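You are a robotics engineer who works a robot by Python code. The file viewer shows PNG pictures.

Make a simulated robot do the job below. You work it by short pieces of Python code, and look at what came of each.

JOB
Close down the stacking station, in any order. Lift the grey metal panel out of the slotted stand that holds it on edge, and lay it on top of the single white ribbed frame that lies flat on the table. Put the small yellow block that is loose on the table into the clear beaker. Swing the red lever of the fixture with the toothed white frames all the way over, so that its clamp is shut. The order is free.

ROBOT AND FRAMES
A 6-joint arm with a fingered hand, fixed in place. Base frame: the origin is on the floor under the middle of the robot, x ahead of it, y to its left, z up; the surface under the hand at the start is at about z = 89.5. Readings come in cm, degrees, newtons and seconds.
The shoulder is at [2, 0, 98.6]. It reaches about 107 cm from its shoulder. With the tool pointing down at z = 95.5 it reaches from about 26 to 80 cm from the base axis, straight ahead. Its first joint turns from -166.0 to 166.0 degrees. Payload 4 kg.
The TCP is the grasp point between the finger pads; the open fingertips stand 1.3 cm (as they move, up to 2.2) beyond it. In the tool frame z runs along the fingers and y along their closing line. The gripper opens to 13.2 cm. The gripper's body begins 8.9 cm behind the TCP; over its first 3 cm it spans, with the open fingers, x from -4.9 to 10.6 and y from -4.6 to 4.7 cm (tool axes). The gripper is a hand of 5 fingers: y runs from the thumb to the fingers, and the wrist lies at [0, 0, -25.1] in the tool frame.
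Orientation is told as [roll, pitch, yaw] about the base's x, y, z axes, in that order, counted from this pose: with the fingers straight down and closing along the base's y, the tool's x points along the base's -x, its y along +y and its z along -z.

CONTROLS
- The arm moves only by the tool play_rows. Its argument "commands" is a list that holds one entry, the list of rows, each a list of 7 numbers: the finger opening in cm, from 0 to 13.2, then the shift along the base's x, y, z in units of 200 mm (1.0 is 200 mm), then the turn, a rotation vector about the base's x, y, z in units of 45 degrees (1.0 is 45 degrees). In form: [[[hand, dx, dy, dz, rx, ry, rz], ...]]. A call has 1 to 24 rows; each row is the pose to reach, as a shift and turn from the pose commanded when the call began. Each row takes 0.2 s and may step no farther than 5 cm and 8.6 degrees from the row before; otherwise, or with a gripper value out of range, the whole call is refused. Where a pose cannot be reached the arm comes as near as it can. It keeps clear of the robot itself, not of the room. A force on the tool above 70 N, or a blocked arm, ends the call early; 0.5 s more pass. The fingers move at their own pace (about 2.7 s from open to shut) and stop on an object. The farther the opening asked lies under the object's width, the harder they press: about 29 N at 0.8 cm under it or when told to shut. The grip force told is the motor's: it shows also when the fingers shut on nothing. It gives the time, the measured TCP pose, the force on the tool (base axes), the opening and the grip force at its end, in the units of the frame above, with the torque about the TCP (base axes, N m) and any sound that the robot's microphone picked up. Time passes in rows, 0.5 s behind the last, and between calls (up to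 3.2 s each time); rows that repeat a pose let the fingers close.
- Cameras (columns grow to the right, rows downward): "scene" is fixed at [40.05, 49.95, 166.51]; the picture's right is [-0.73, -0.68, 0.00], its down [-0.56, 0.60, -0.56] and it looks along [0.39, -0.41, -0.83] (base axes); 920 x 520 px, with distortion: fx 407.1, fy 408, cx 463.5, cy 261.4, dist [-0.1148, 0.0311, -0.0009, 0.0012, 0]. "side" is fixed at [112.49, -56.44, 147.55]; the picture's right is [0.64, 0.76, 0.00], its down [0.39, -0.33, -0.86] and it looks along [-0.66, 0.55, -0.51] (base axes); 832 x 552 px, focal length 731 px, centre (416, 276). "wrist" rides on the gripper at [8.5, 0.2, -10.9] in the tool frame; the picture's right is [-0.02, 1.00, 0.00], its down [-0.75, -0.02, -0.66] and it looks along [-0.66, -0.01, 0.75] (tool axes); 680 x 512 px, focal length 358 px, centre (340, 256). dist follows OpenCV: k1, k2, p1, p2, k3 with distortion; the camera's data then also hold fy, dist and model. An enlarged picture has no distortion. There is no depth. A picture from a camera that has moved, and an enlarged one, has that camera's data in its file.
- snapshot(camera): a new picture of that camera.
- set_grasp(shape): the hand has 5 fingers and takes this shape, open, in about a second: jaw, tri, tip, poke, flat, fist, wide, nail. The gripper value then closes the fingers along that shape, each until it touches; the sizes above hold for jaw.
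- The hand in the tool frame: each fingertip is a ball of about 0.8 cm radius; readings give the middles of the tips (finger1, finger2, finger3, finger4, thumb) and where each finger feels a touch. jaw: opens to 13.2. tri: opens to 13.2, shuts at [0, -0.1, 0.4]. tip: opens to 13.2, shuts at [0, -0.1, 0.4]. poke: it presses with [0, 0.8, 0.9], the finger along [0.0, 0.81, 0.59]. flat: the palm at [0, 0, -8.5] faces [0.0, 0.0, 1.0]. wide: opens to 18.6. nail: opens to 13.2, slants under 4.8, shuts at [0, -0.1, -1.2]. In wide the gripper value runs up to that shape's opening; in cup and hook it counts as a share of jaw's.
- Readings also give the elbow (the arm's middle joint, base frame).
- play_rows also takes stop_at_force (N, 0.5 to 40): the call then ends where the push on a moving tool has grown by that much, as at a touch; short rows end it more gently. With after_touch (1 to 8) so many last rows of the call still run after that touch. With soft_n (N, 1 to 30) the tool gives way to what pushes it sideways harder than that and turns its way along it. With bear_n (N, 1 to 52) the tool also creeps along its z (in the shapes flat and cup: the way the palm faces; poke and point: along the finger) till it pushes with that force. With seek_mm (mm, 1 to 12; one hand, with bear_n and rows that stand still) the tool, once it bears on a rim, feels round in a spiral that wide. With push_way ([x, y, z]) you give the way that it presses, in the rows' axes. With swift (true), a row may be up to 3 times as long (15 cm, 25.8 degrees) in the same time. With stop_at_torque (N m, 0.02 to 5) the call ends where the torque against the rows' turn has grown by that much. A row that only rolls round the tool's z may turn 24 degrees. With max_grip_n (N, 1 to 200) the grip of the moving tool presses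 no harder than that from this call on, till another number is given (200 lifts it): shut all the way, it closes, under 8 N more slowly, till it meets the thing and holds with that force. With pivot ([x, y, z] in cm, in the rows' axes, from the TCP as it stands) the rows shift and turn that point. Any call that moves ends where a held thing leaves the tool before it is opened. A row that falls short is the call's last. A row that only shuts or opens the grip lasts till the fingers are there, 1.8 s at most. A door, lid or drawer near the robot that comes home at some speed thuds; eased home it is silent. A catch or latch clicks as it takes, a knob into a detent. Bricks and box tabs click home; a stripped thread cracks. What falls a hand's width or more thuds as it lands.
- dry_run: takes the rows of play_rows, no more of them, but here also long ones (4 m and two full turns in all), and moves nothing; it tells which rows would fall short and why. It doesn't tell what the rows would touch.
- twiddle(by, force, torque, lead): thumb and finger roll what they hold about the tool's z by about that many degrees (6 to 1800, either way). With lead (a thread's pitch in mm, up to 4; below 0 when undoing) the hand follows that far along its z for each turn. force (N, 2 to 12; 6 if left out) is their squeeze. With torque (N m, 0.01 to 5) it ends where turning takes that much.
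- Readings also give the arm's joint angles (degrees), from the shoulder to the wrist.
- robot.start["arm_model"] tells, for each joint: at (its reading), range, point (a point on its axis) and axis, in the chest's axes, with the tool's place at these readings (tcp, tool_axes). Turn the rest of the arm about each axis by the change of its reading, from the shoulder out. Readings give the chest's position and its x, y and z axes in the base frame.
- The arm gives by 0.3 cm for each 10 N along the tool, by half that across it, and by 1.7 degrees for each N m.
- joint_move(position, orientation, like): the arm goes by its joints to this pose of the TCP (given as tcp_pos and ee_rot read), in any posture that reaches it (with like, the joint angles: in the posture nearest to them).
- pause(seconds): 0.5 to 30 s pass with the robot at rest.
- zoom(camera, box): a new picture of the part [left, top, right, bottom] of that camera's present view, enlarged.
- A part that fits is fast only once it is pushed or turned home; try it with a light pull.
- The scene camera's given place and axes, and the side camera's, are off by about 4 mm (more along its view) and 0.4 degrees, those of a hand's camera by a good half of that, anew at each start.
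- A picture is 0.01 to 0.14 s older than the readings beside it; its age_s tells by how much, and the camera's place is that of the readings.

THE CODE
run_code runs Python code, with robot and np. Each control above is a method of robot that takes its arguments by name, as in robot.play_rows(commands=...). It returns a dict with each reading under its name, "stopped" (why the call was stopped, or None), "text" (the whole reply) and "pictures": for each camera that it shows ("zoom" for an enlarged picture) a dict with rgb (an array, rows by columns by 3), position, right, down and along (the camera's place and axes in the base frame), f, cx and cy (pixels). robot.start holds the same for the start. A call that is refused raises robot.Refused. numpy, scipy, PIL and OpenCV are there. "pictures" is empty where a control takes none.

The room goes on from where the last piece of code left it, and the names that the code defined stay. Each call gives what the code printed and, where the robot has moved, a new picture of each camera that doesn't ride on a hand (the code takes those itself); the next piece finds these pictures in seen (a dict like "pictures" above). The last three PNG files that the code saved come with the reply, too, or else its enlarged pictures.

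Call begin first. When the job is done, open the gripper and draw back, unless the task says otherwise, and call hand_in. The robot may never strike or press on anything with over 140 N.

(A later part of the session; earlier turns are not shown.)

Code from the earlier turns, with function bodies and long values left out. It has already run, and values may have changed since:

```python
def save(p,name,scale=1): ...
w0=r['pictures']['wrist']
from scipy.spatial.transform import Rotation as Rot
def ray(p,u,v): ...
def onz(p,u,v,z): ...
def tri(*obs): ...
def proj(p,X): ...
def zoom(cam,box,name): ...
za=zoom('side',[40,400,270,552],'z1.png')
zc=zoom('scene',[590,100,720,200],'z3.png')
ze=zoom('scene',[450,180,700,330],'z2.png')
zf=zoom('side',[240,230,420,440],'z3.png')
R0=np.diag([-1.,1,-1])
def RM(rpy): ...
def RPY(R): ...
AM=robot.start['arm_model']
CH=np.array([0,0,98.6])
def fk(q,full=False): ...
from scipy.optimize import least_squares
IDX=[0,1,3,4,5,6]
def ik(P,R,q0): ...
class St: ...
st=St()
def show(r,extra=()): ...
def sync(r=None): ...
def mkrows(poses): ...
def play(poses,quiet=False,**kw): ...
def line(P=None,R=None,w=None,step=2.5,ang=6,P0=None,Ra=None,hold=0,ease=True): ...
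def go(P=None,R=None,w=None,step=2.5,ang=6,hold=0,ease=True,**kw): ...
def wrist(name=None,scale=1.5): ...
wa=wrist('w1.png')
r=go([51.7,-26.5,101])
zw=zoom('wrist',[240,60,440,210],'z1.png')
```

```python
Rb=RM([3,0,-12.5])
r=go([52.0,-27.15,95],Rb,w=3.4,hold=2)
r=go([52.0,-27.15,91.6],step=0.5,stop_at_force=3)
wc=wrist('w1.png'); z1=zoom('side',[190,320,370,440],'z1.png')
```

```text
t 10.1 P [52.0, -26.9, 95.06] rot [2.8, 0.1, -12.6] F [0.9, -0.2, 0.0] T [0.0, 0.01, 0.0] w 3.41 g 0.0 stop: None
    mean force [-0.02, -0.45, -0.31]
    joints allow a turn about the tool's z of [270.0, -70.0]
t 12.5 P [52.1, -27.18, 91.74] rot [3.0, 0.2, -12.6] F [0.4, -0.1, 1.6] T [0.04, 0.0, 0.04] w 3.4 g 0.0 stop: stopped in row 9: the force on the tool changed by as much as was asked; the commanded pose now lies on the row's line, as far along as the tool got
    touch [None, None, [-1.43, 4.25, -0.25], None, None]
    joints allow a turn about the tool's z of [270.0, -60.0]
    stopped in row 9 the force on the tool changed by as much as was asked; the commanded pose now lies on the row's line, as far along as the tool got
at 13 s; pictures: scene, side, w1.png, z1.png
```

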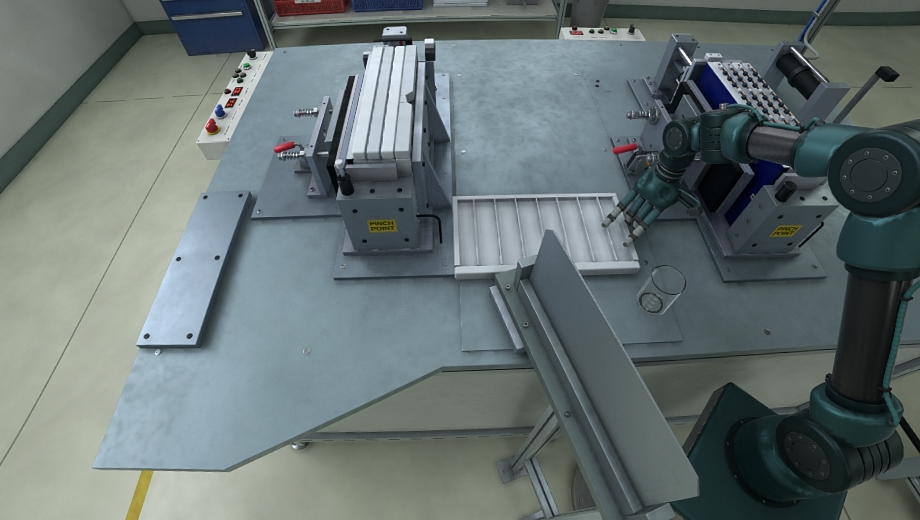

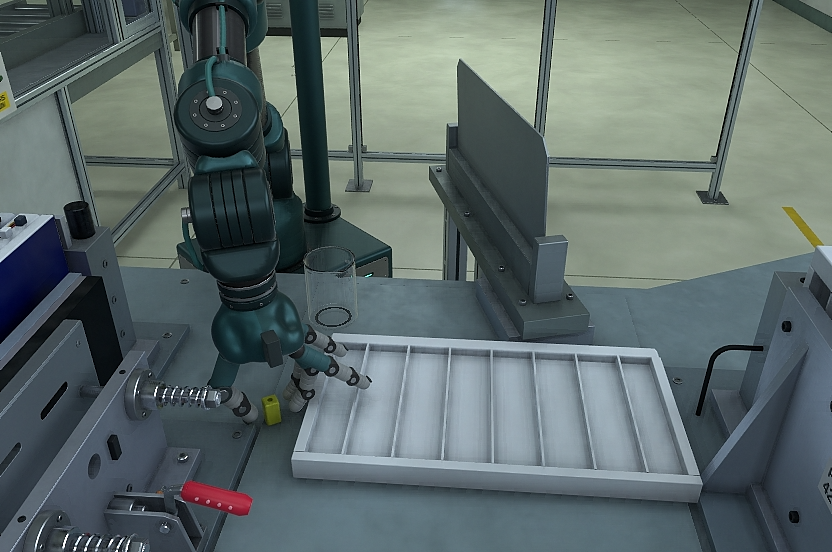

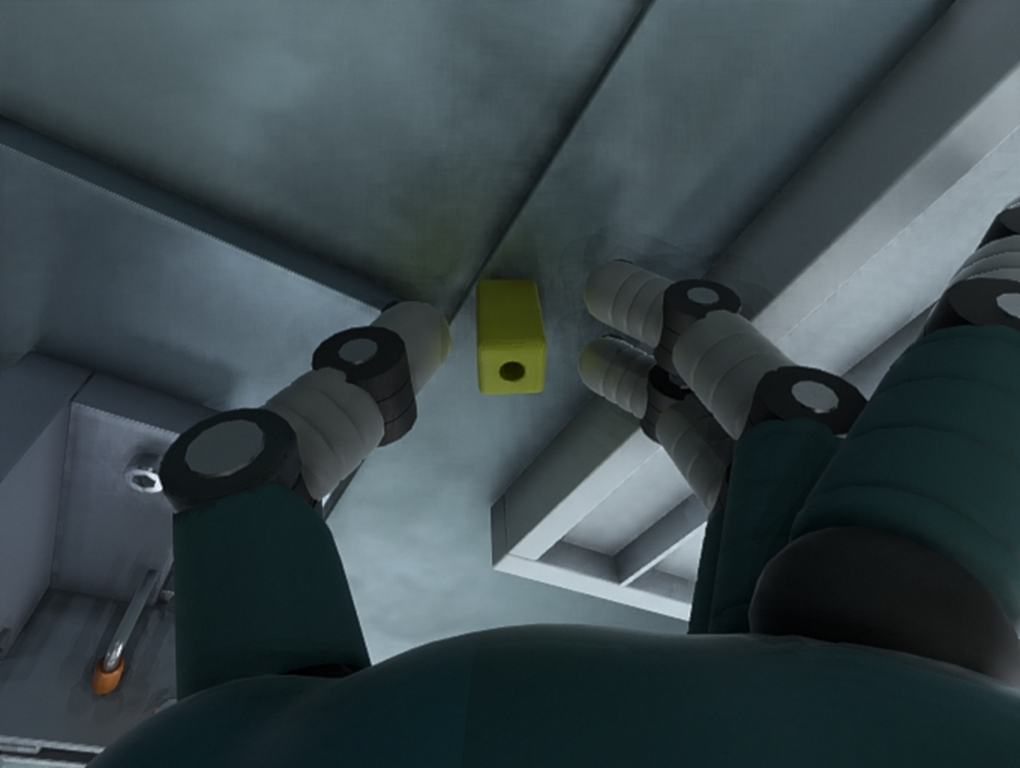

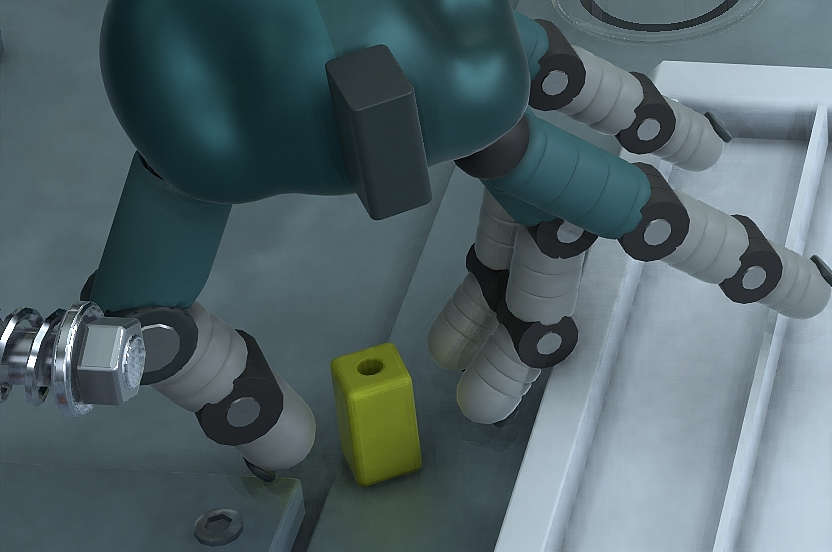

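```python
def totool(X,r=None):
    r=r or st.last; return RM(r['ee_rot']).T@(np.array(X)-np.array(r['tcp_pos']))
X,e=tri((wc,512/1.5,371/1.5),(zw,297,305),(wa,486/1.5,131/1.5)); print(X,e,totool(X))
print(totool(onz(wc,512/1.5,371/1.5,92.2)))
print(st.last['fingertips'])
```

```text
[ 51.98 -27.23  92.66] [0.07, 0.01, 0.08] [ 0.11 -0.03 -0.92]
[-0.28  0.04 -0.46]
[[3.49, 10.26, -1.17], [1.21, 2.49, 0.48], [-1.28, 2.54, 0.52], [-3.52, 10.31, -1.25], [-0.01, -2.69, 0.31]]
at 13 s; pictures: none, as the robot has not moved
```

```python
r=go(w=0.5,hold=8,max_grip_n=8); print(r['fingertips'])
r=go(st.P+[0,0,4],step=0.8); print(r['fingertips'])
wd=wrist('w1.png'); z1=zoom('side',[190,300,370,440],'z1.png')
```

```text
t 15.1 P [52.05, -27.21, 92.05] rot [3.6, -0.2, -12.4] F [1.5, 2.6, 4.9] T [0.39, -0.23, -0.03] w 1.18 g 8.0 stop: None
    mean force [0.59, 1.45, 2.87]
    touch [[3.71, 8.64, 0.19], None, [-0.95, 0.89, 0.38], [-3.52, 9.09, 0.28], [-0.16, -0.69, 0.3]]
    joints allow a turn about the tool's z of [270.0, -60.0]
[[3.53, 9.12, -0.21], [1.23, 0.62, 0.24], [-1.21, 1.51, 0.51], [-3.42, 9.1, -0.21], [-0.03, -1.38, 0.12]]
t 16.8 P [52.05, -27.05, 95.75] rot [2.9, 0.1, -12.5] F [-0.2, -0.1, -0.5] T [-0.01, -0.02, -0.01] w 0.91 g 8.1 stop: None
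    touch [None, None, [-1.08, 0.74, 0.45], None, [-0.19, -0.73, 0.37]]
    joints allow a turn about the tool's z of [270.0, -70.0]
[[3.51, 9.01, -0.18], [1.23, 0.62, 0.24], [-1.21, 1.51, 0.51], [-3.51, 8.44, 0.1], [-0.06, -1.41, 0.27]]
at 17 s; pictures: scene, side, w1.png, z1.png
```

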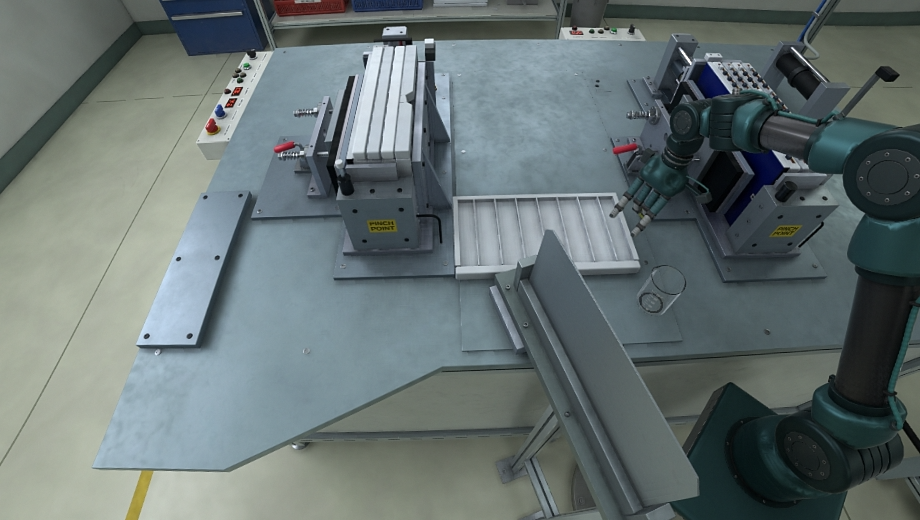

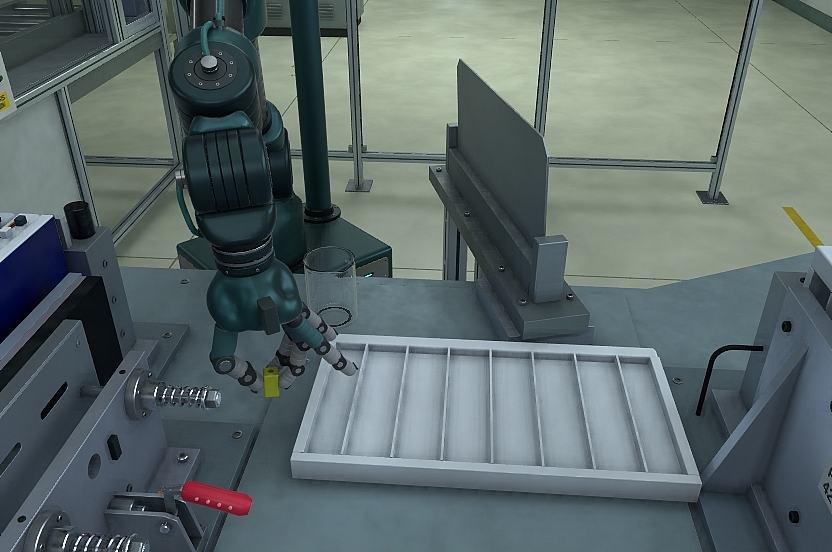

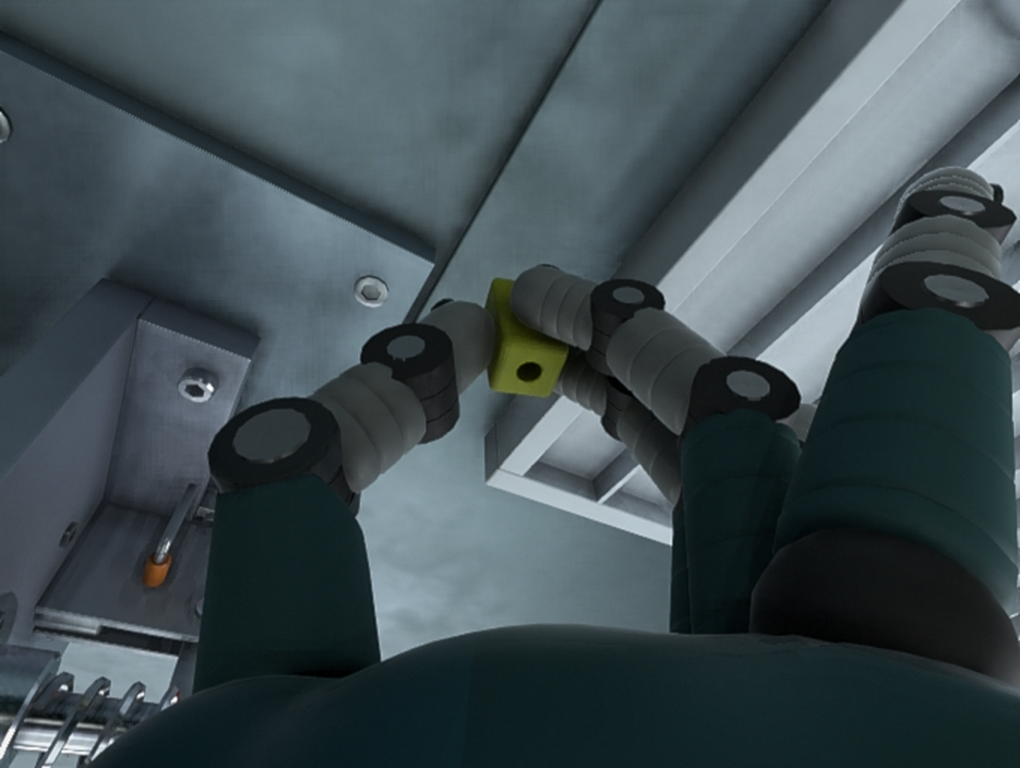

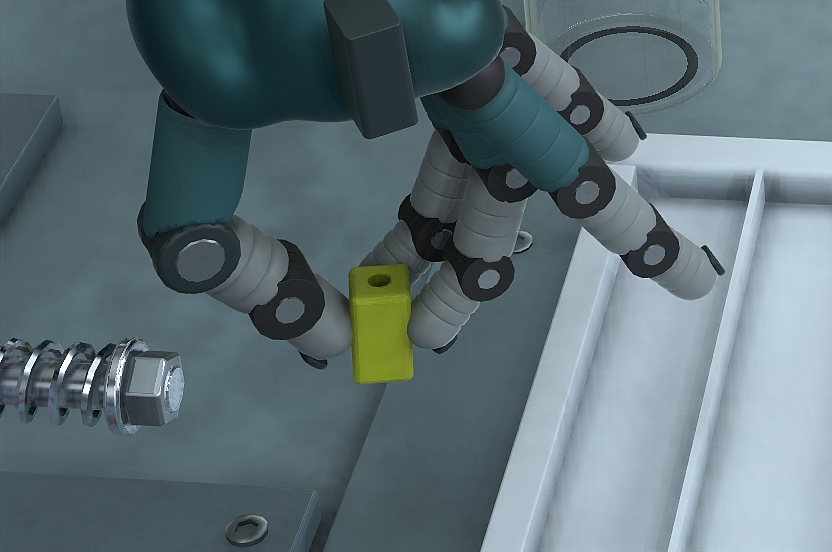

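```python
r=go([52,-26,106],step=1.5)
r=go([38.6,-9.3,106],RM([0,0,-12.5]),step=1.5); print(r['fingertips'])
we=wrist('w1.png'); z1=zoom('side',[250,150,430,340],'z1.png'); z2=zoom('scene',[610,210,730,330],'z2.png')
```

```text
t 19.0 P [51.99, -25.92, 106.13] rot [2.9, 0.1, -12.5] F [-0.1, 0.5, -0.9] T [-0.01, -0.03, -0.03] w 0.89 g 8.6 stop: None
    touch [None, None, [-0.99, 0.83, 0.43], None, [-0.2, -0.75, 0.37]]
    joints allow a turn about the tool's z of [270.0, -70.0]
t 22.8 P [38.49, -9.36, 106.11] rot [0.2, -0.1, -12.7] F [-0.7, -0.3, 0.3] T [-0.02, 0.02, 0.02] w 0.91 g 8.5 stop: None
    touch [None, None, [-1.04, 0.81, 0.47], None, [-0.22, -0.69, 0.39]]
    joints allow a turn about the tool's z of [260.0, -80.0]
[[3.51, 9.01, -0.18], [1.23, 0.62, 0.24], [-1.19, 1.19, 0.52], [-3.51, 8.44, 0.1], [0.01, -1.47, 0.32]]
at 23 s; pictures: scene, side, w1.png, z1.png, z2.png
```

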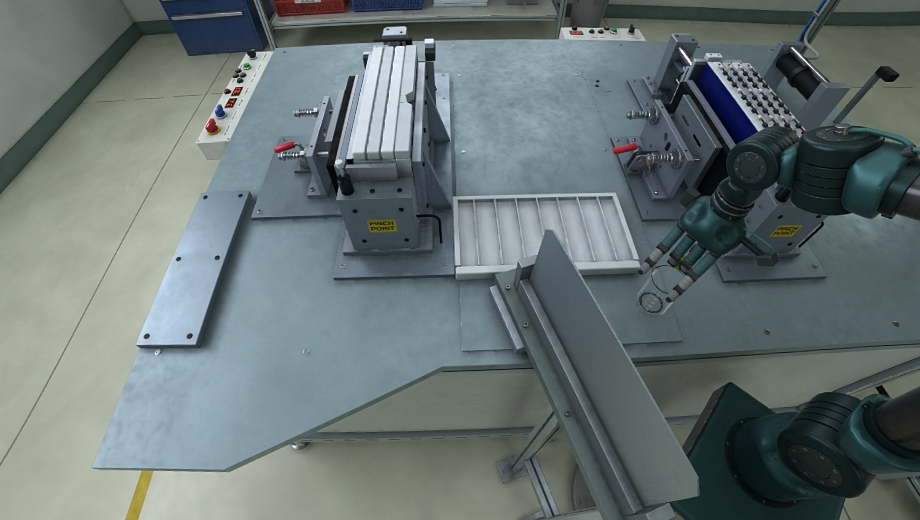

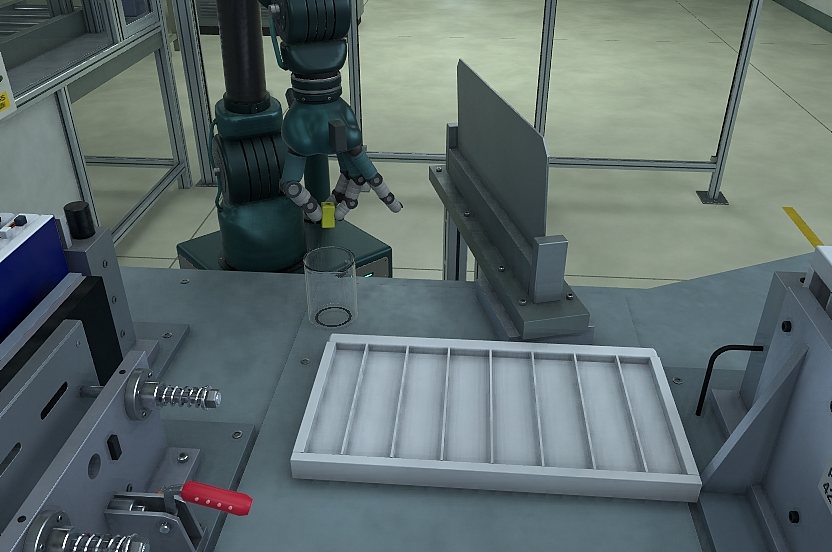

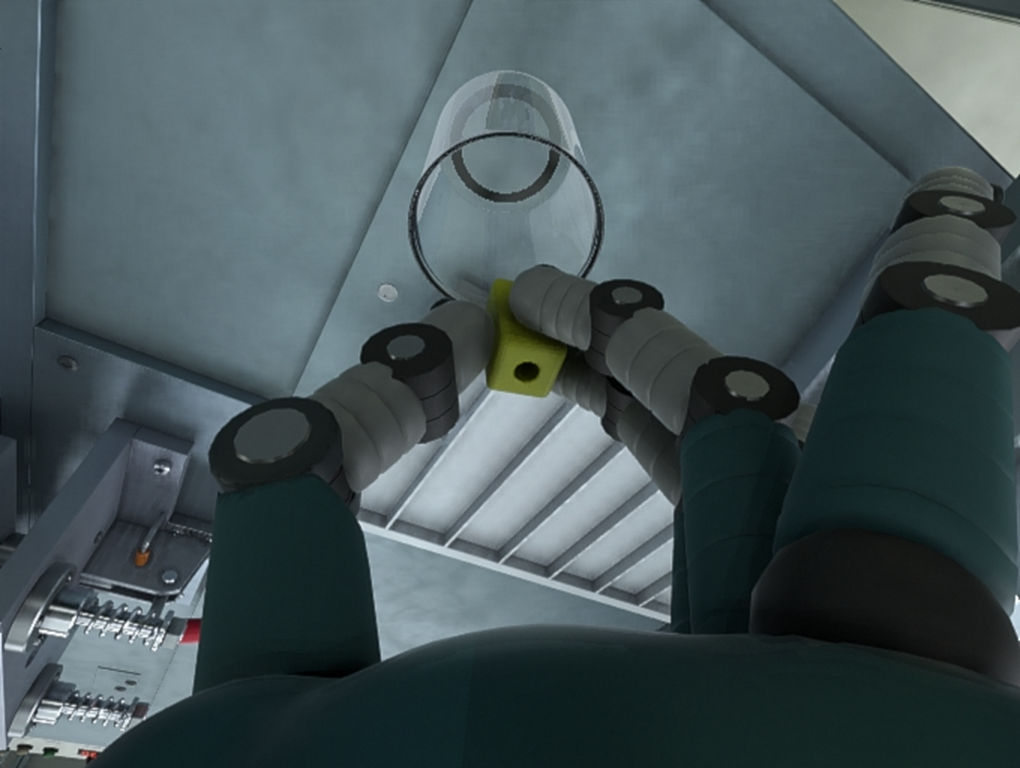

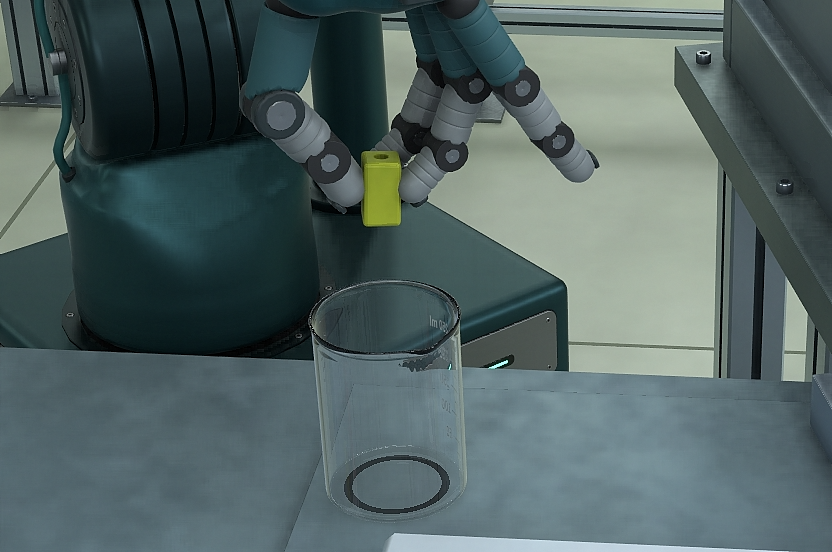

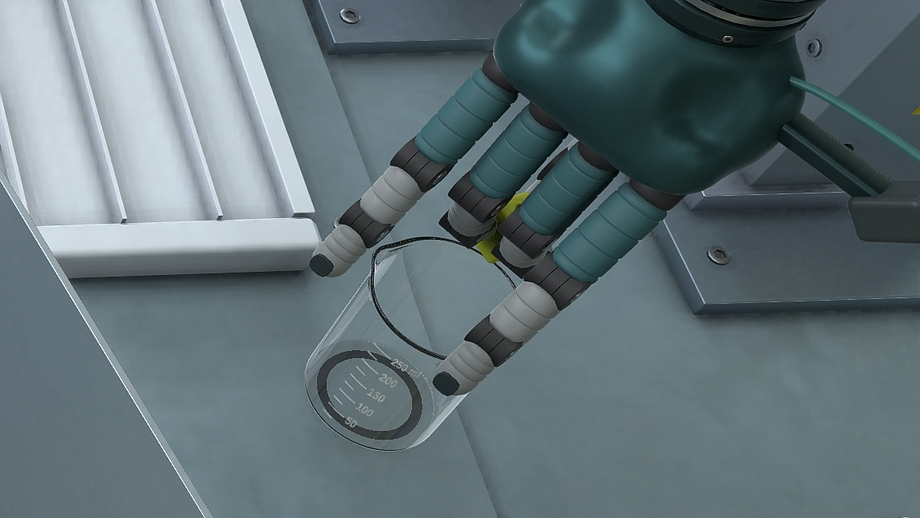

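```python
def circ(pts):
    pts=np.array(pts)[:,:2];A=np.c_[2*pts,np.ones(len(pts))];s=np.linalg.lstsq(A,(pts**2).sum(1),rcond=None)[0];return s[:2],np.sqrt(s[2]+s[:2]@s[:2])
for z in (98.5,99):
    print(circ([onz(we,u/1.5,v/1.5,z) for u,v in [(411,225),(506,133),(602,222),(440,160),(572,158),(430,278),(590,268)]]))
```

```text
(array([38.93, -9.43]), np.float64(3.5209127155859705))
(array([38.7 , -9.37]), np.float64(3.4262645243068))
at 23 s; pictures: none, as the robot has not moved
```

```python
r=go([38.6,-9.3,101],step=1.2)
r=go([38.6,-9.3,99.1],step=0.4,stop_at_force=2)
z1=zoom('side',[270,190,410,340],'z1.png')
if not r['stopped']:
    r=go(w=2.6,hold=6)
    r=go(st.P+[0,0,8],step=1.5)
z2=zoom('side',[270,190,410,340],'z2.png'); wf=wrist('w1.png')
```

```text
t 24.6 P [38.48, -9.13, 101.03] rot [0.2, -0.1, -12.7] F [-1.0, -0.2, -0.2] T [0.0, -0.02, -0.02] w 0.91 g 8.2 stop: None
    touch [None, None, [-1.0, 0.75, 0.52], None, [-0.25, -0.79, 0.27]]
    joints allow a turn about the tool's z of [260.0, -80.0]
t 26.3 P [38.59, -9.27, 99.25] rot [0.2, -0.1, -12.7] F [-0.3, 1.2, 0.1] T [0.0, 0.03, 0.01] w 0.91 g 7.9 stop: None
    touch [None, None, [-0.96, 0.84, 0.52], None, [-0.2, -0.72, 0.47]]
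    joints allow a turn about the tool's z of [260.0, -80.0]
t 29.2 P [38.75, -9.24, 99.43] rot [0.4, -0.3, -12.6] F [0.8, 0.1, 10.2] T [0.09, 0.02, -0.01] w 2.58 g 0.0 stop: None
    mean force [0.47, -0.16, 5.06]
    touch [None, [1.46, 2.81, 0.66], [-1.19, 3.19, 0.58], None, [0.12, -3.01, 0.59]]
    joints allow a turn about the tool's z of [260.0, -80.0]
t 31.2 P [38.66, -9.26, 107.21] rot [0.3, -0.1, -12.6] F [0.6, 0.2, 0.8] T [-0.03, 0.0, 0.01] w 2.55 g 0.1 stop: None
    joints allow a turn about the tool's z of [260.0, -80.0]
at 31 s; pictures: scene, side, z1.png, z2.png, w1.png
```

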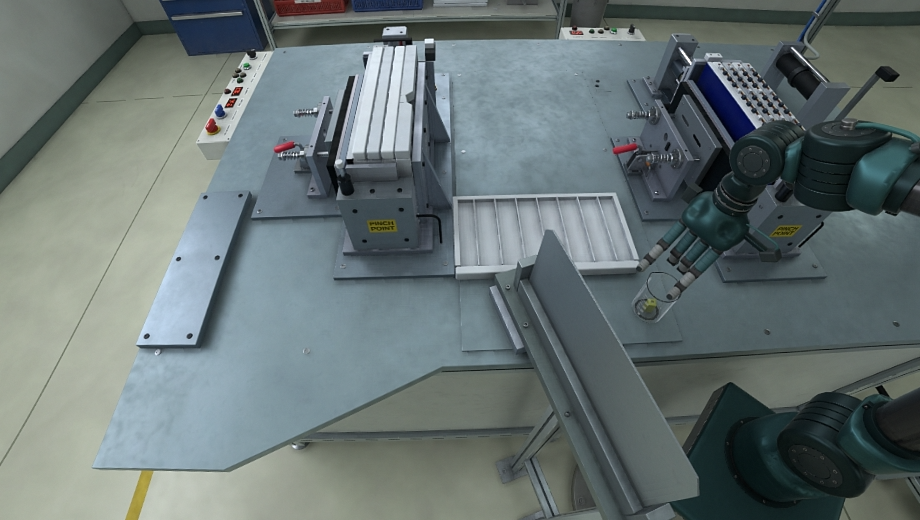

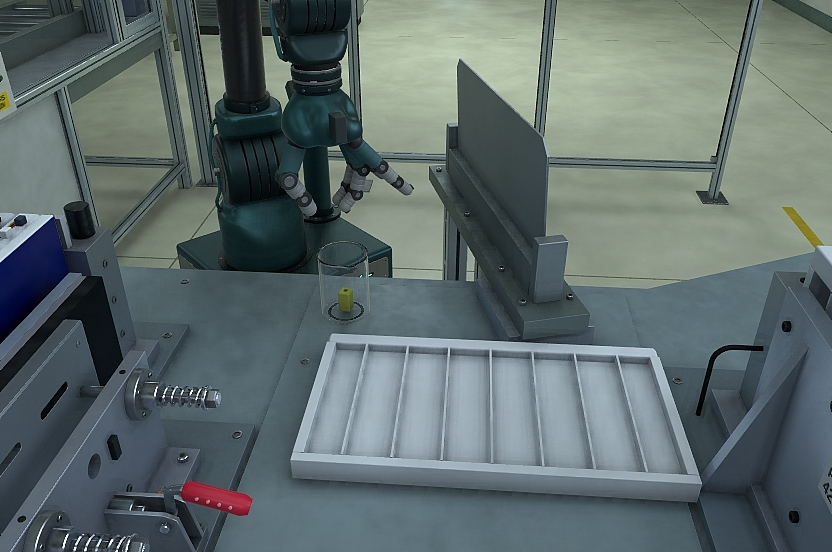

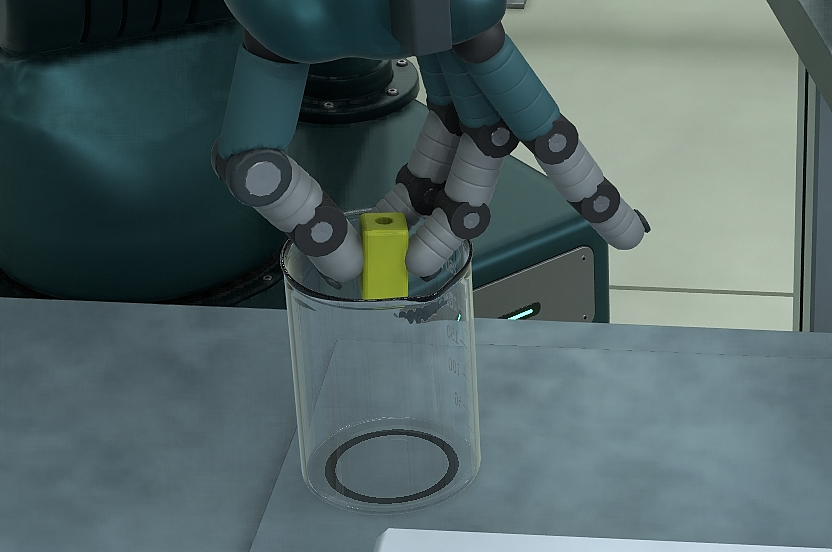

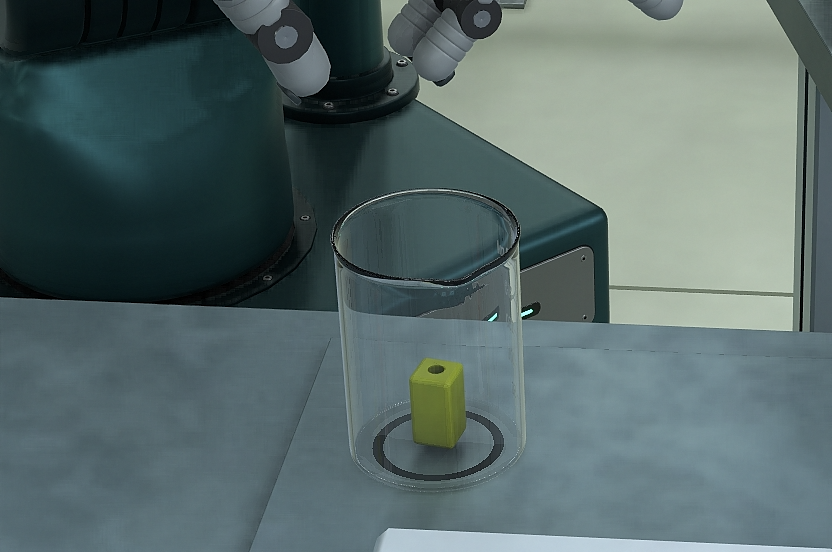

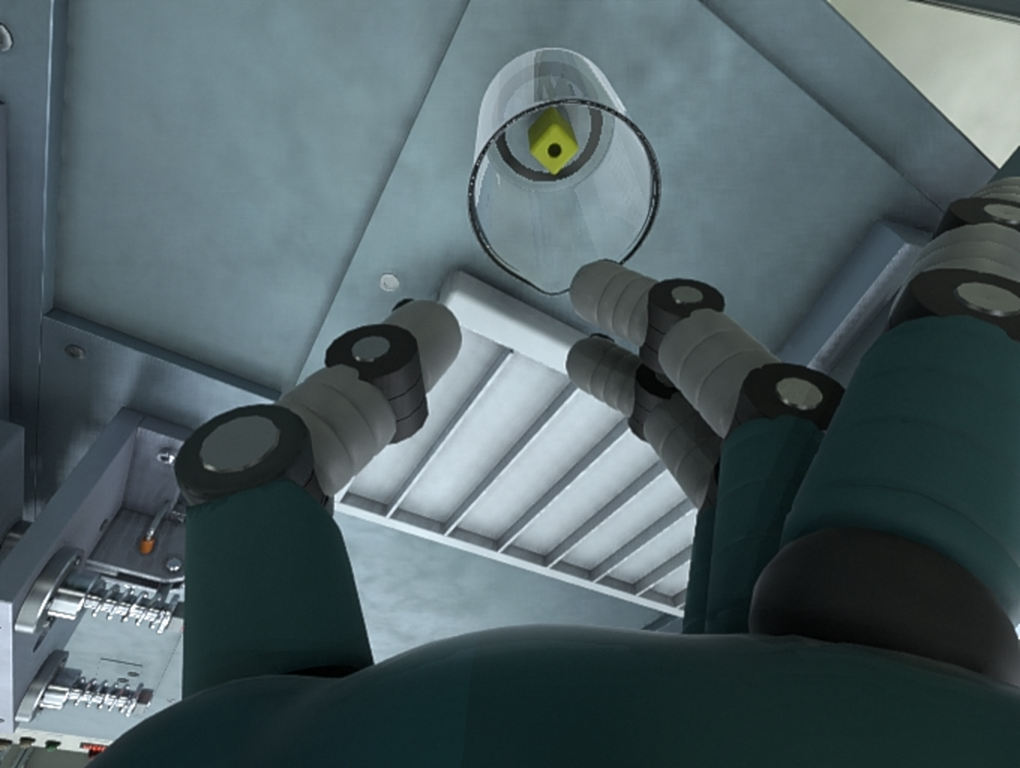

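```python
print('rim now',circ([onz(wf,u/1.5,v/1.5,98.8) for u,v in [(471,200),(570,101),(659,185),(500,130),(635,128),(490,252),(640,243)]]))
print('rim before',circ([onz(we,u/1.5,v/1.5,98.8) for u,v in [(411,225),(506,133),(602,222),(440,160),(572,158),(430,278),(590,268)]]))
print(onz(z1,392,466,89.3),onz(z2,438,445,89.3))
r=go([42,-14,116],RM([0,0,0]),w=8)
r=robot.set_grasp(shape='jaw'); st.w=13.2
r=go([62,-36,118],RM([0,0,-45])); print(r['joint angles'])
wg=wrist('w1.png')
```

```text
rim now (array([38.62, -7.08]), np.float64(3.4523010017201057))
rim before (array([38.79, -9.39]), np.float64(3.4641238008183675))
[38.63 -9.56 89.3 ] [38.57 -7.34 89.3 ]
t 33.0 P [41.89, -13.87, 116.08] rot [0.0, -0.3, -0.1] F [1.0, -0.4, 0.3] T [0.04, 0.01, -0.03] w 7.86 g 0.0 stop: None
    joints allow a turn about the tool's z of [280.0, -60.0]
t 37.0 P [61.01, -35.06, 117.91] rot [0.2, -0.6, -43.1] F [-0.3, -0.5, -0.3] T [0.03, 0.02, 0.03] w 13.18 g 0.1 stop: None
    out of reach, approached as far as the arm can row 13 (row 13: joint 5 at its end (1 is at the shoulder); short by 0.5 cm and 1.0 degrees)
    joints allow a turn about the tool's z of [250.0, -90.0]
[30.7, 49.8, 0.0, 16.1, 0.0, 113.5, -77.5]
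at 37 s; pictures: scene, side, w1.png
```

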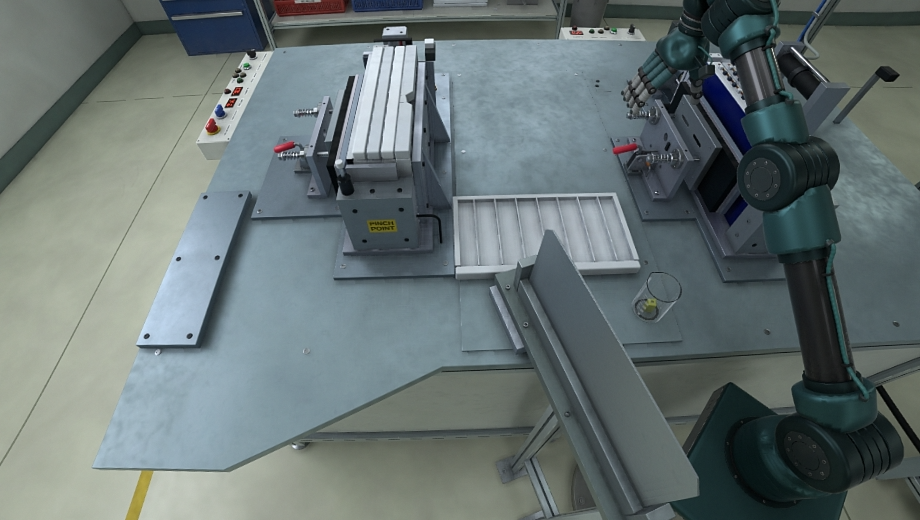

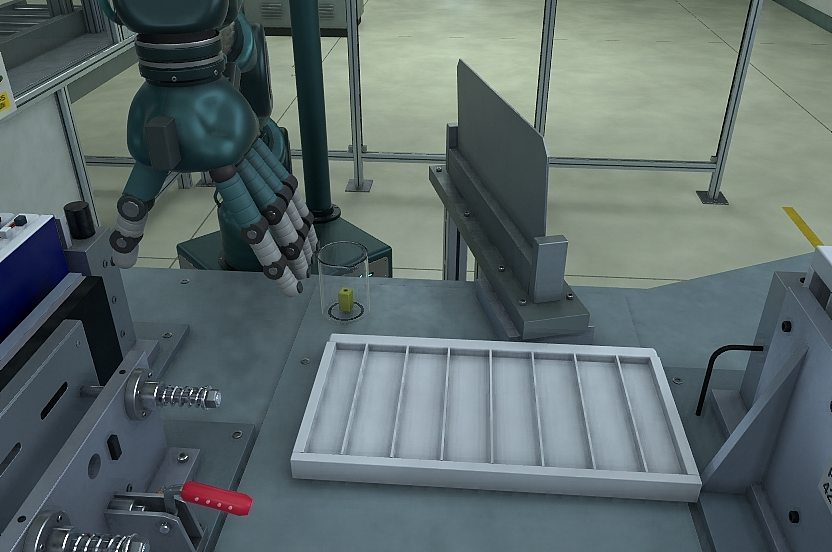

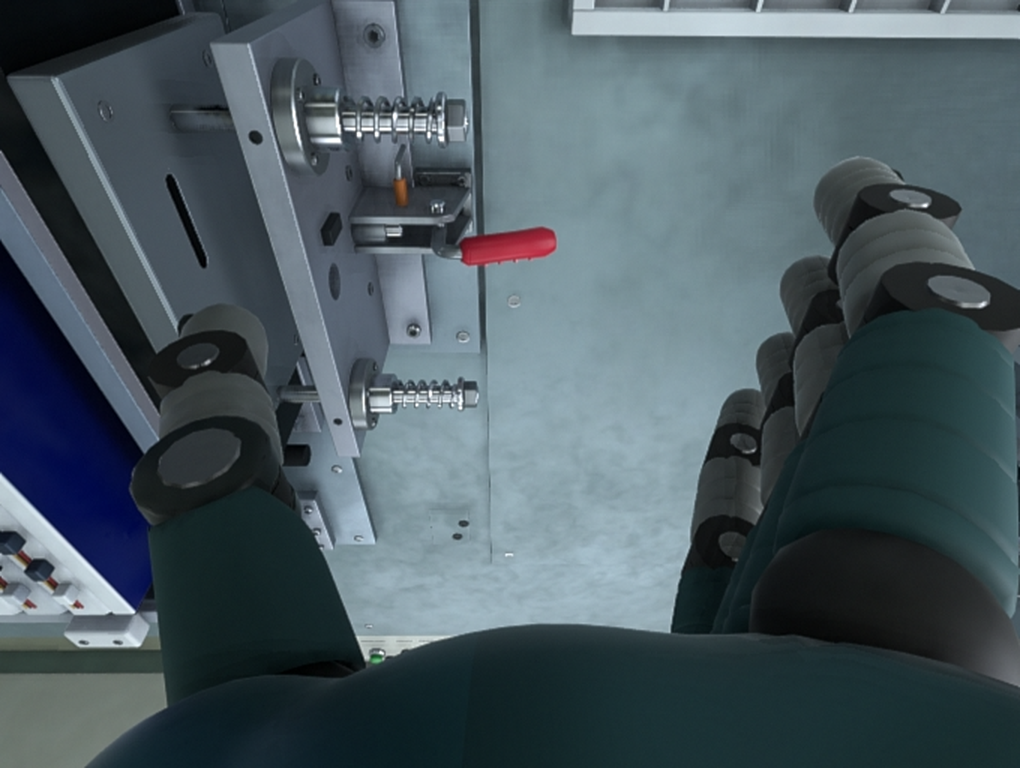

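```python
sync()
def play(poses,quiet=False,**kw):
    for i in range(0,len(poses),24):
        ch=poses[i:i+24]
        r=robot.play_rows(commands=[mkrows(ch)],**kw); st.last=r
        st.P=np.array(ch[-1][0],float);st.R=ch[-1][1];st.w=ch[-1][2]
        if r['stopped'] or any('out of reach' in k for k in r):
            sync(r); break
    if not quiet: show(r)
    return r
zl1=zoom('wrist',[200,80,390,220],'z1.png')
zl2=zoom('scene',[605,135,675,185],'z2.png')
zl3=zoom('side',[90,460,230,552],'z3.png')
```

```text
at 37 s; pictures: z1.png, z2.png, z3.png
```

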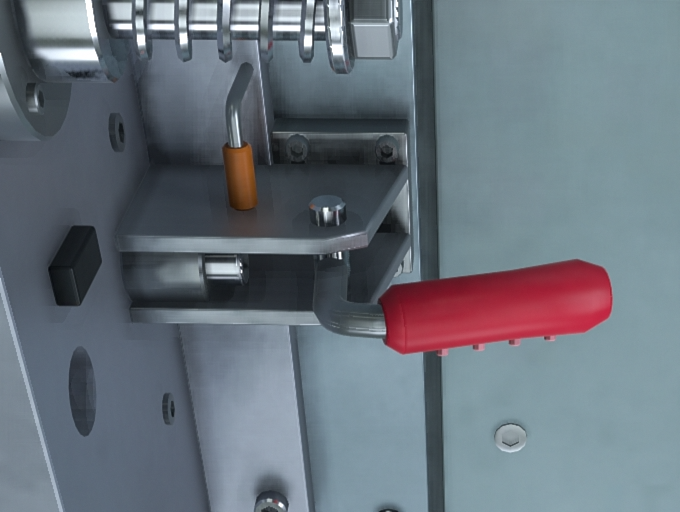

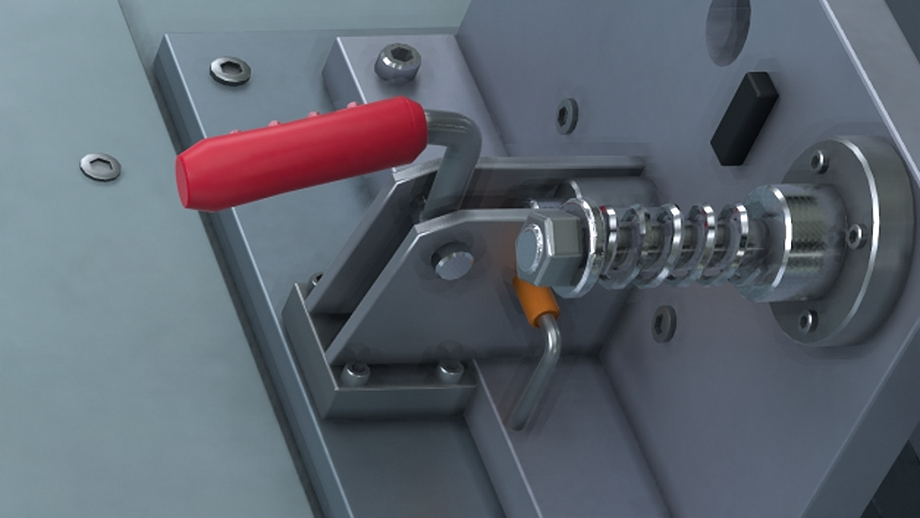

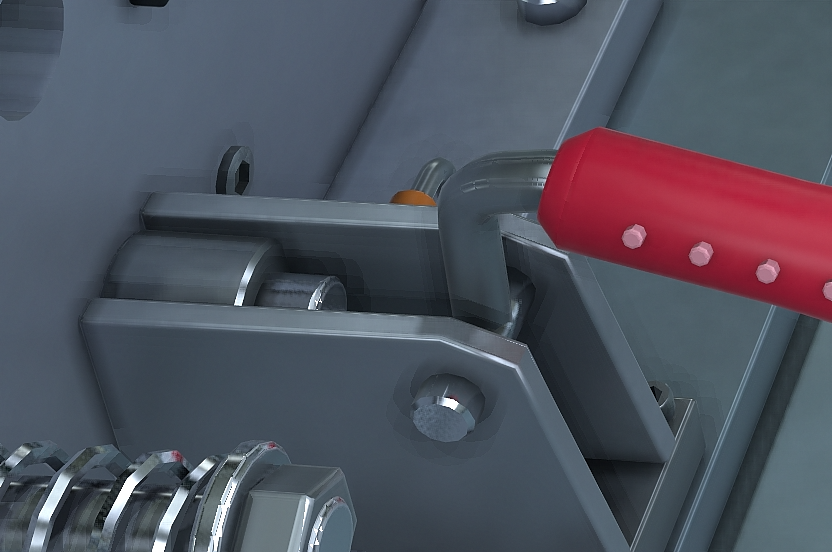

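```python
U=np.array([1,1,0])/2**.5; V=np.array([1,-1,0])/2**.5; Z=np.array([0,0,1.])
def uvz(X): return np.array([X@U,X@V,X[2]])
def UVZ(u,v,z): return u*U+v*V+z*Z
def T(name,*o):
    X,e=tri(*o); print(name,X,'uvz',uvz(X),e); return X
T('pin near end',(zl1,327,206),(zl2,455,264))
T('tip',(zl1,606,290),(zl2,184,183),(za,762,390))
T('root',(zl1,388,319),(zl2,421,128),(za,520,328))
T('bend',(zl1,332,318),(zl2,468,128),(zl3,470,185))
T('bumper',(zl1,66,270),(zl2,758,84),(za,258,140))
T('bolt near',(wg,463/1.5,120/1.5),(zl2,530,248),(zf,122,441))
T('bolt far',(wg,475/1.5,394/1.5),(zc,314,98),(za,382,540))
T('plate top hole near',(wg,255/1.5,137/1.5),(wa,78/1.5,248/1.5))
T('plate top hole far',(wg,337/1.5,421/1.5),(zc,493,49))
T('cheek corner near',(zl1,366,238),(zl2,415,226),(zl3,566,254))
T('big hole',(zl1,83,391),(zc,506,199),(za,196,242))
T('screw',(zl1,510,438),(zl2,100,167))
for v in (75,75.5,76):
    o,d=ray(zl3,443,420); X=o+d*((v+1.8-o@V)/(d@V)); print(uvz(X))
```

```text
pin near end [ 61.94 -42.95  93.68] uvz [13.43 74.17 93.68] [0.1, 0.1]
tip [ 68.14 -38.19  96.14] uvz [21.18 75.19 96.14] [0.29, 0.31, 0.23]
root [ 64.05 -42.38  97.79] uvz [15.32 75.25 97.79] [0.29, 0.34, 0.26]
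bend [ 63.1  -43.4   97.68] uvz [13.93 75.31 97.68] [0.25, 0.35, 0.24]
bumper [ 57.25 -45.52 100.96] uvz [  8.3   72.67 100.96] [0.03, 0.38, 0.38]
bolt near [ 58.53 -35.74 101.15] uvz [ 16.12  66.66 101.15] [0.2, 0.35, 0.29]
bolt far [ 70.93 -48.14 101.13] uvz [ 16.12  84.19 101.13] [0.42, 0.52, 0.24]
plate top hole near [ 52.35 -41.96 104.63] uvz [  7.34  66.69 104.63] [0.08, 0.08]
plate top hole far [ 65.63 -57.09 101.73] uvz [  6.04  86.77 101.73] [0.17, 0.17]
cheek corner near [ 62.92 -42.15  95.17] uvz [14.69 74.3  95.17] [0.18, 0.32, 0.28]
big hole [ 59.26 -47.99 100.59] uvz [  7.97  75.84 100.59] [0.26, 0.42, 0.29]
screw [ 73.75 -47.21  87.75] uvz [18.76 85.53 87.75] [0.22, 0.22]
[13.36 76.8  94.49]
[13.67 77.3  95.11]
[13.98 77.8  95.73]
at 37 s; pictures: none, as the robot has not moved
```

```python
r=go([60,-28,114],RM([0,0,-45]))
r=robot.set_grasp(shape='poke'); show(r,['fingertips']); st.last=r
zp=zoom('side',[130,60,430,360],'z1.png')
r=robot.set_grasp(shape='flat'); show(r,['fingertips']); st.last=r
zq=zoom('side',[130,60,430,360],'z2.png')
r=robot.set_grasp(shape='jaw'); st.w=13.2
r=go(w=0.3,hold=14,max_grip_n=200); print(r['fingertips'])
zr=zoom('side',[130,60,430,360],'z3.png'); rr=r
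```

```text
t 38.8 P [60.16, -27.82, 113.92] rot [-0.1, 0.2, -44.9] F [0.2, -0.4, 0.6] T [0.04, -0.04, 0.0] w 13.18 g 0.0 stop: None
    joints allow a turn about the tool's z of [250.0, -110.0]
t 40.4 P [60.17, -27.82, 113.93] rot [-0.1, 0.2, -44.9] F [0.6, -0.8, -1.3] T [0.03, 0.01, 0.01] w 0.0 g 0.1 stop: None
    fingertips [[3.49, 0.86, -3.13], [1.18, 2.25, -1.44], [-1.22, 2.18, -1.43], [-3.62, 0.92, -3.25], [0.03, 2.55, -1.42]]
t 41.3 P [60.17, -27.82, 113.93] rot [-0.1, 0.2, -44.9] F [0.1, 0.0, 0.2] T [0.0, 0.04, 0.02] w 12.58 g 0.1 stop: None
    fingertips [[3.45, 1.07, 1.44], [1.2, 1.39, 1.37], [-1.22, 1.58, 1.53], [-3.52, 1.1, 1.49], [0.03, 1.6, 0.46]]
t 50.1 P [60.17, -27.82, 113.93] rot [-0.1, 0.2, -44.9] F [0.3, 1.0, 0.0] T [-0.01, 0.0, 0.02] w 0.34 g 0.0 stop: None
    mean force [0.0, 0.01, -0.03]
    joints allow a turn about the tool's z of [250.0, -110.0]
[[3.45, 1.1, 0.57], [1.15, 0.98, 0.53], [-1.14, 1.03, 0.47], [-3.53, 0.94, 0.59], [-0.01, -1.2, 0.25]]
at 50 s; pictures: scene, side, z1.png, z2.png, z3.png
```

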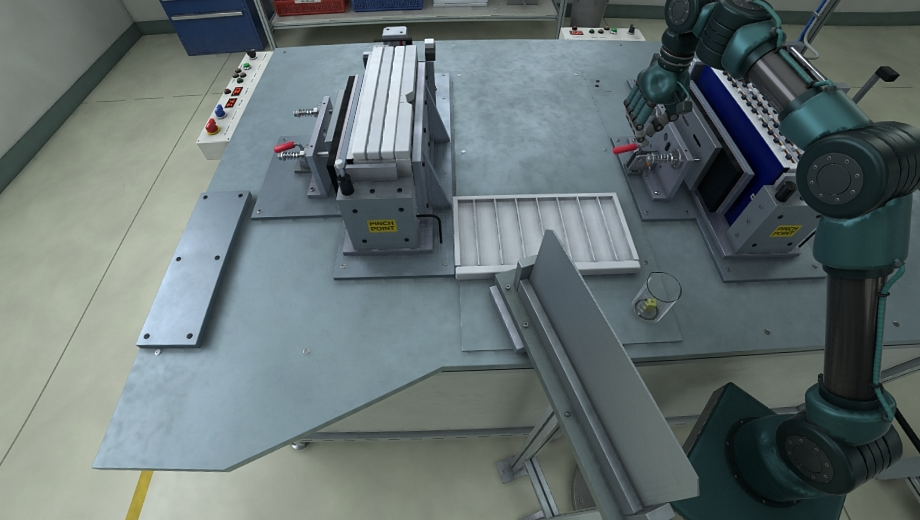

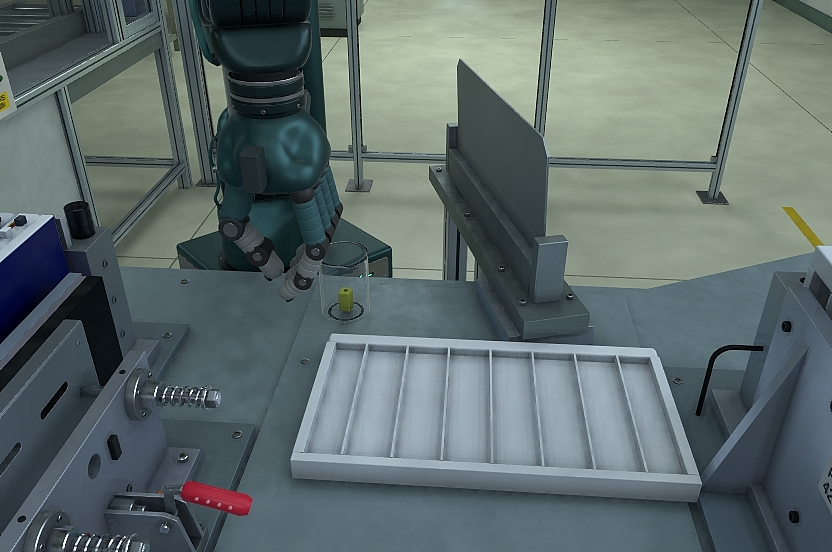

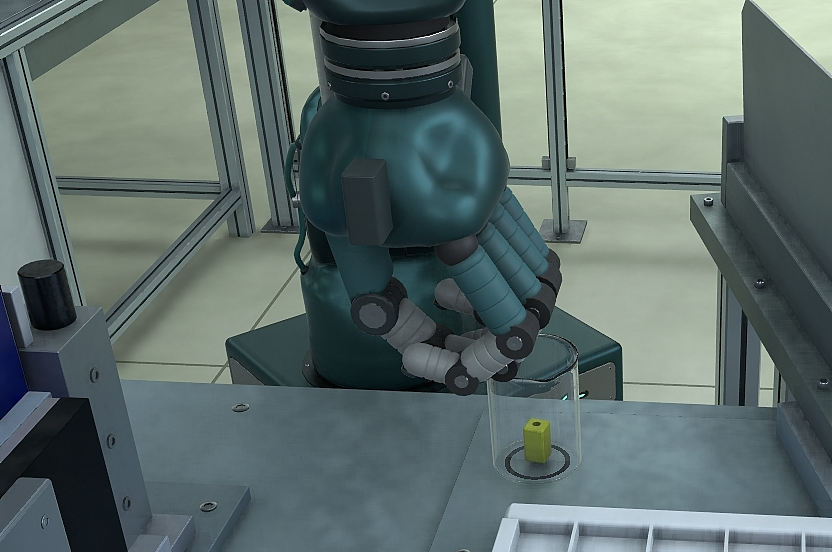

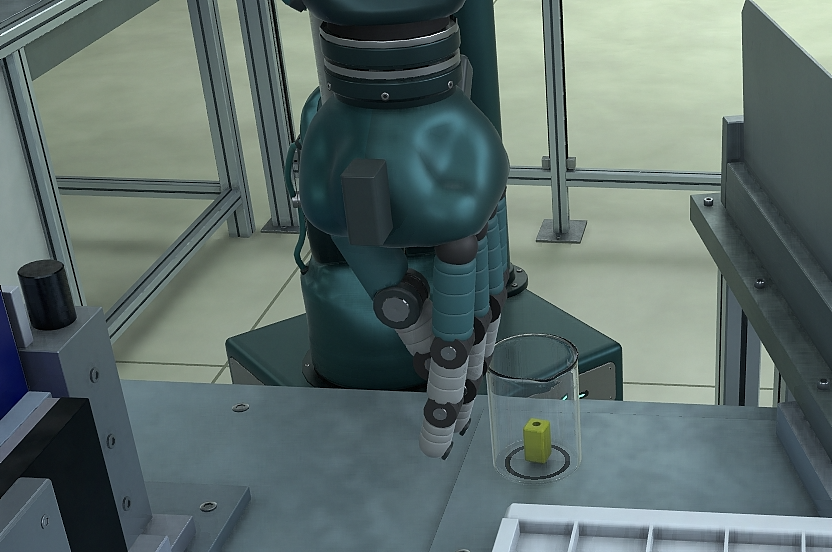

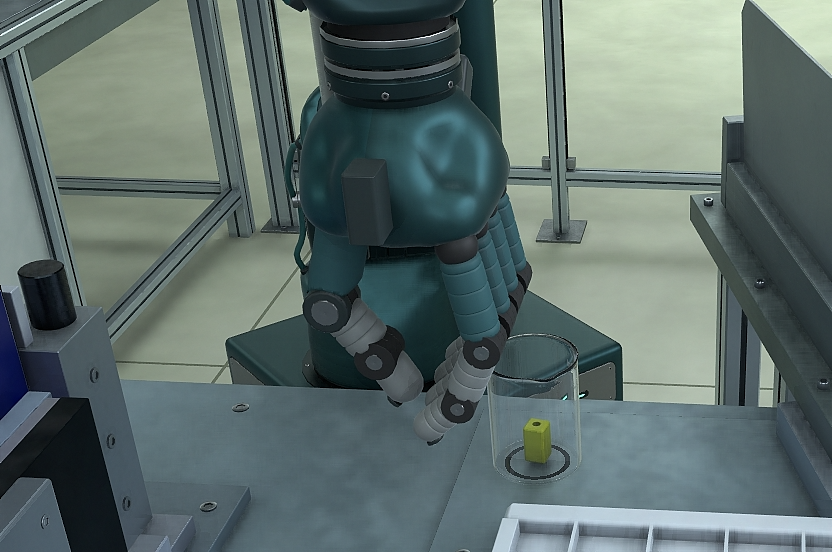

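```python
def ontoolx(p,u,v,x,r):
    o,d=ray(p,u,v); R=RM(r['ee_rot']); o=R.T@(o-np.array(r['tcp_pos'])); d=R.T@d
    return o+d*(x-o[0])/d[0]
for n,u,v,x in [('MCP',457,248,-3.5),('PIP',481,353,-4.4),('DIP',457,409,-4.3),('tip',431,427,-3.5),('tb',342,235,0),('tMCP',325,310,-1.2),('tIP',375,361,-1.0),('ttip',404,386,0),('bodyL',301,190,0),('bodyR',509,175,0),('wristL',321,50,0),('wristR',460,50,0)]:
    print(n,ontoolx(zr,u,v,x,rr))
print('flat')
for n,u,v,x in [('MCP',457,248,-3.5),('PIP',448,353,-4.4),('DIP',440,414,-4.3),('tip',435,444,-3.5),('tMCP',396,306,-1.2)]:
    print(n,ontoolx(zq,u,v,x,rr))
```

```text
MCP [-3.5   2.85 -8.86]
PIP [-4.4   3.78 -4.07]
DIP [-4.3   2.39 -0.94]
tip [-3.5   0.82  0.64]
tb [ 0.   -3.54 -7.68]
tMCP [-1.2  -4.45 -4.27]
tIP [-1.   -2.37 -1.45]
ttip [ 0.   -1.38  0.51]
bodyL [ 0.   -5.22 -9.9 ]
bodyR [  0.     4.66 -10.98]
wristL [  0.    -3.38 -16.54]
wristR [  0.     2.84 -16.7 ]
flat
MCP [-3.5   2.85 -8.86]
PIP [-4.4   2.24 -4.  ]
DIP [-4.3   1.56 -0.63]
tip [-3.5   0.93  1.61]
tMCP [-1.2  -0.94 -4.64]
at 50 s; pictures: none, as the robot has not moved
```

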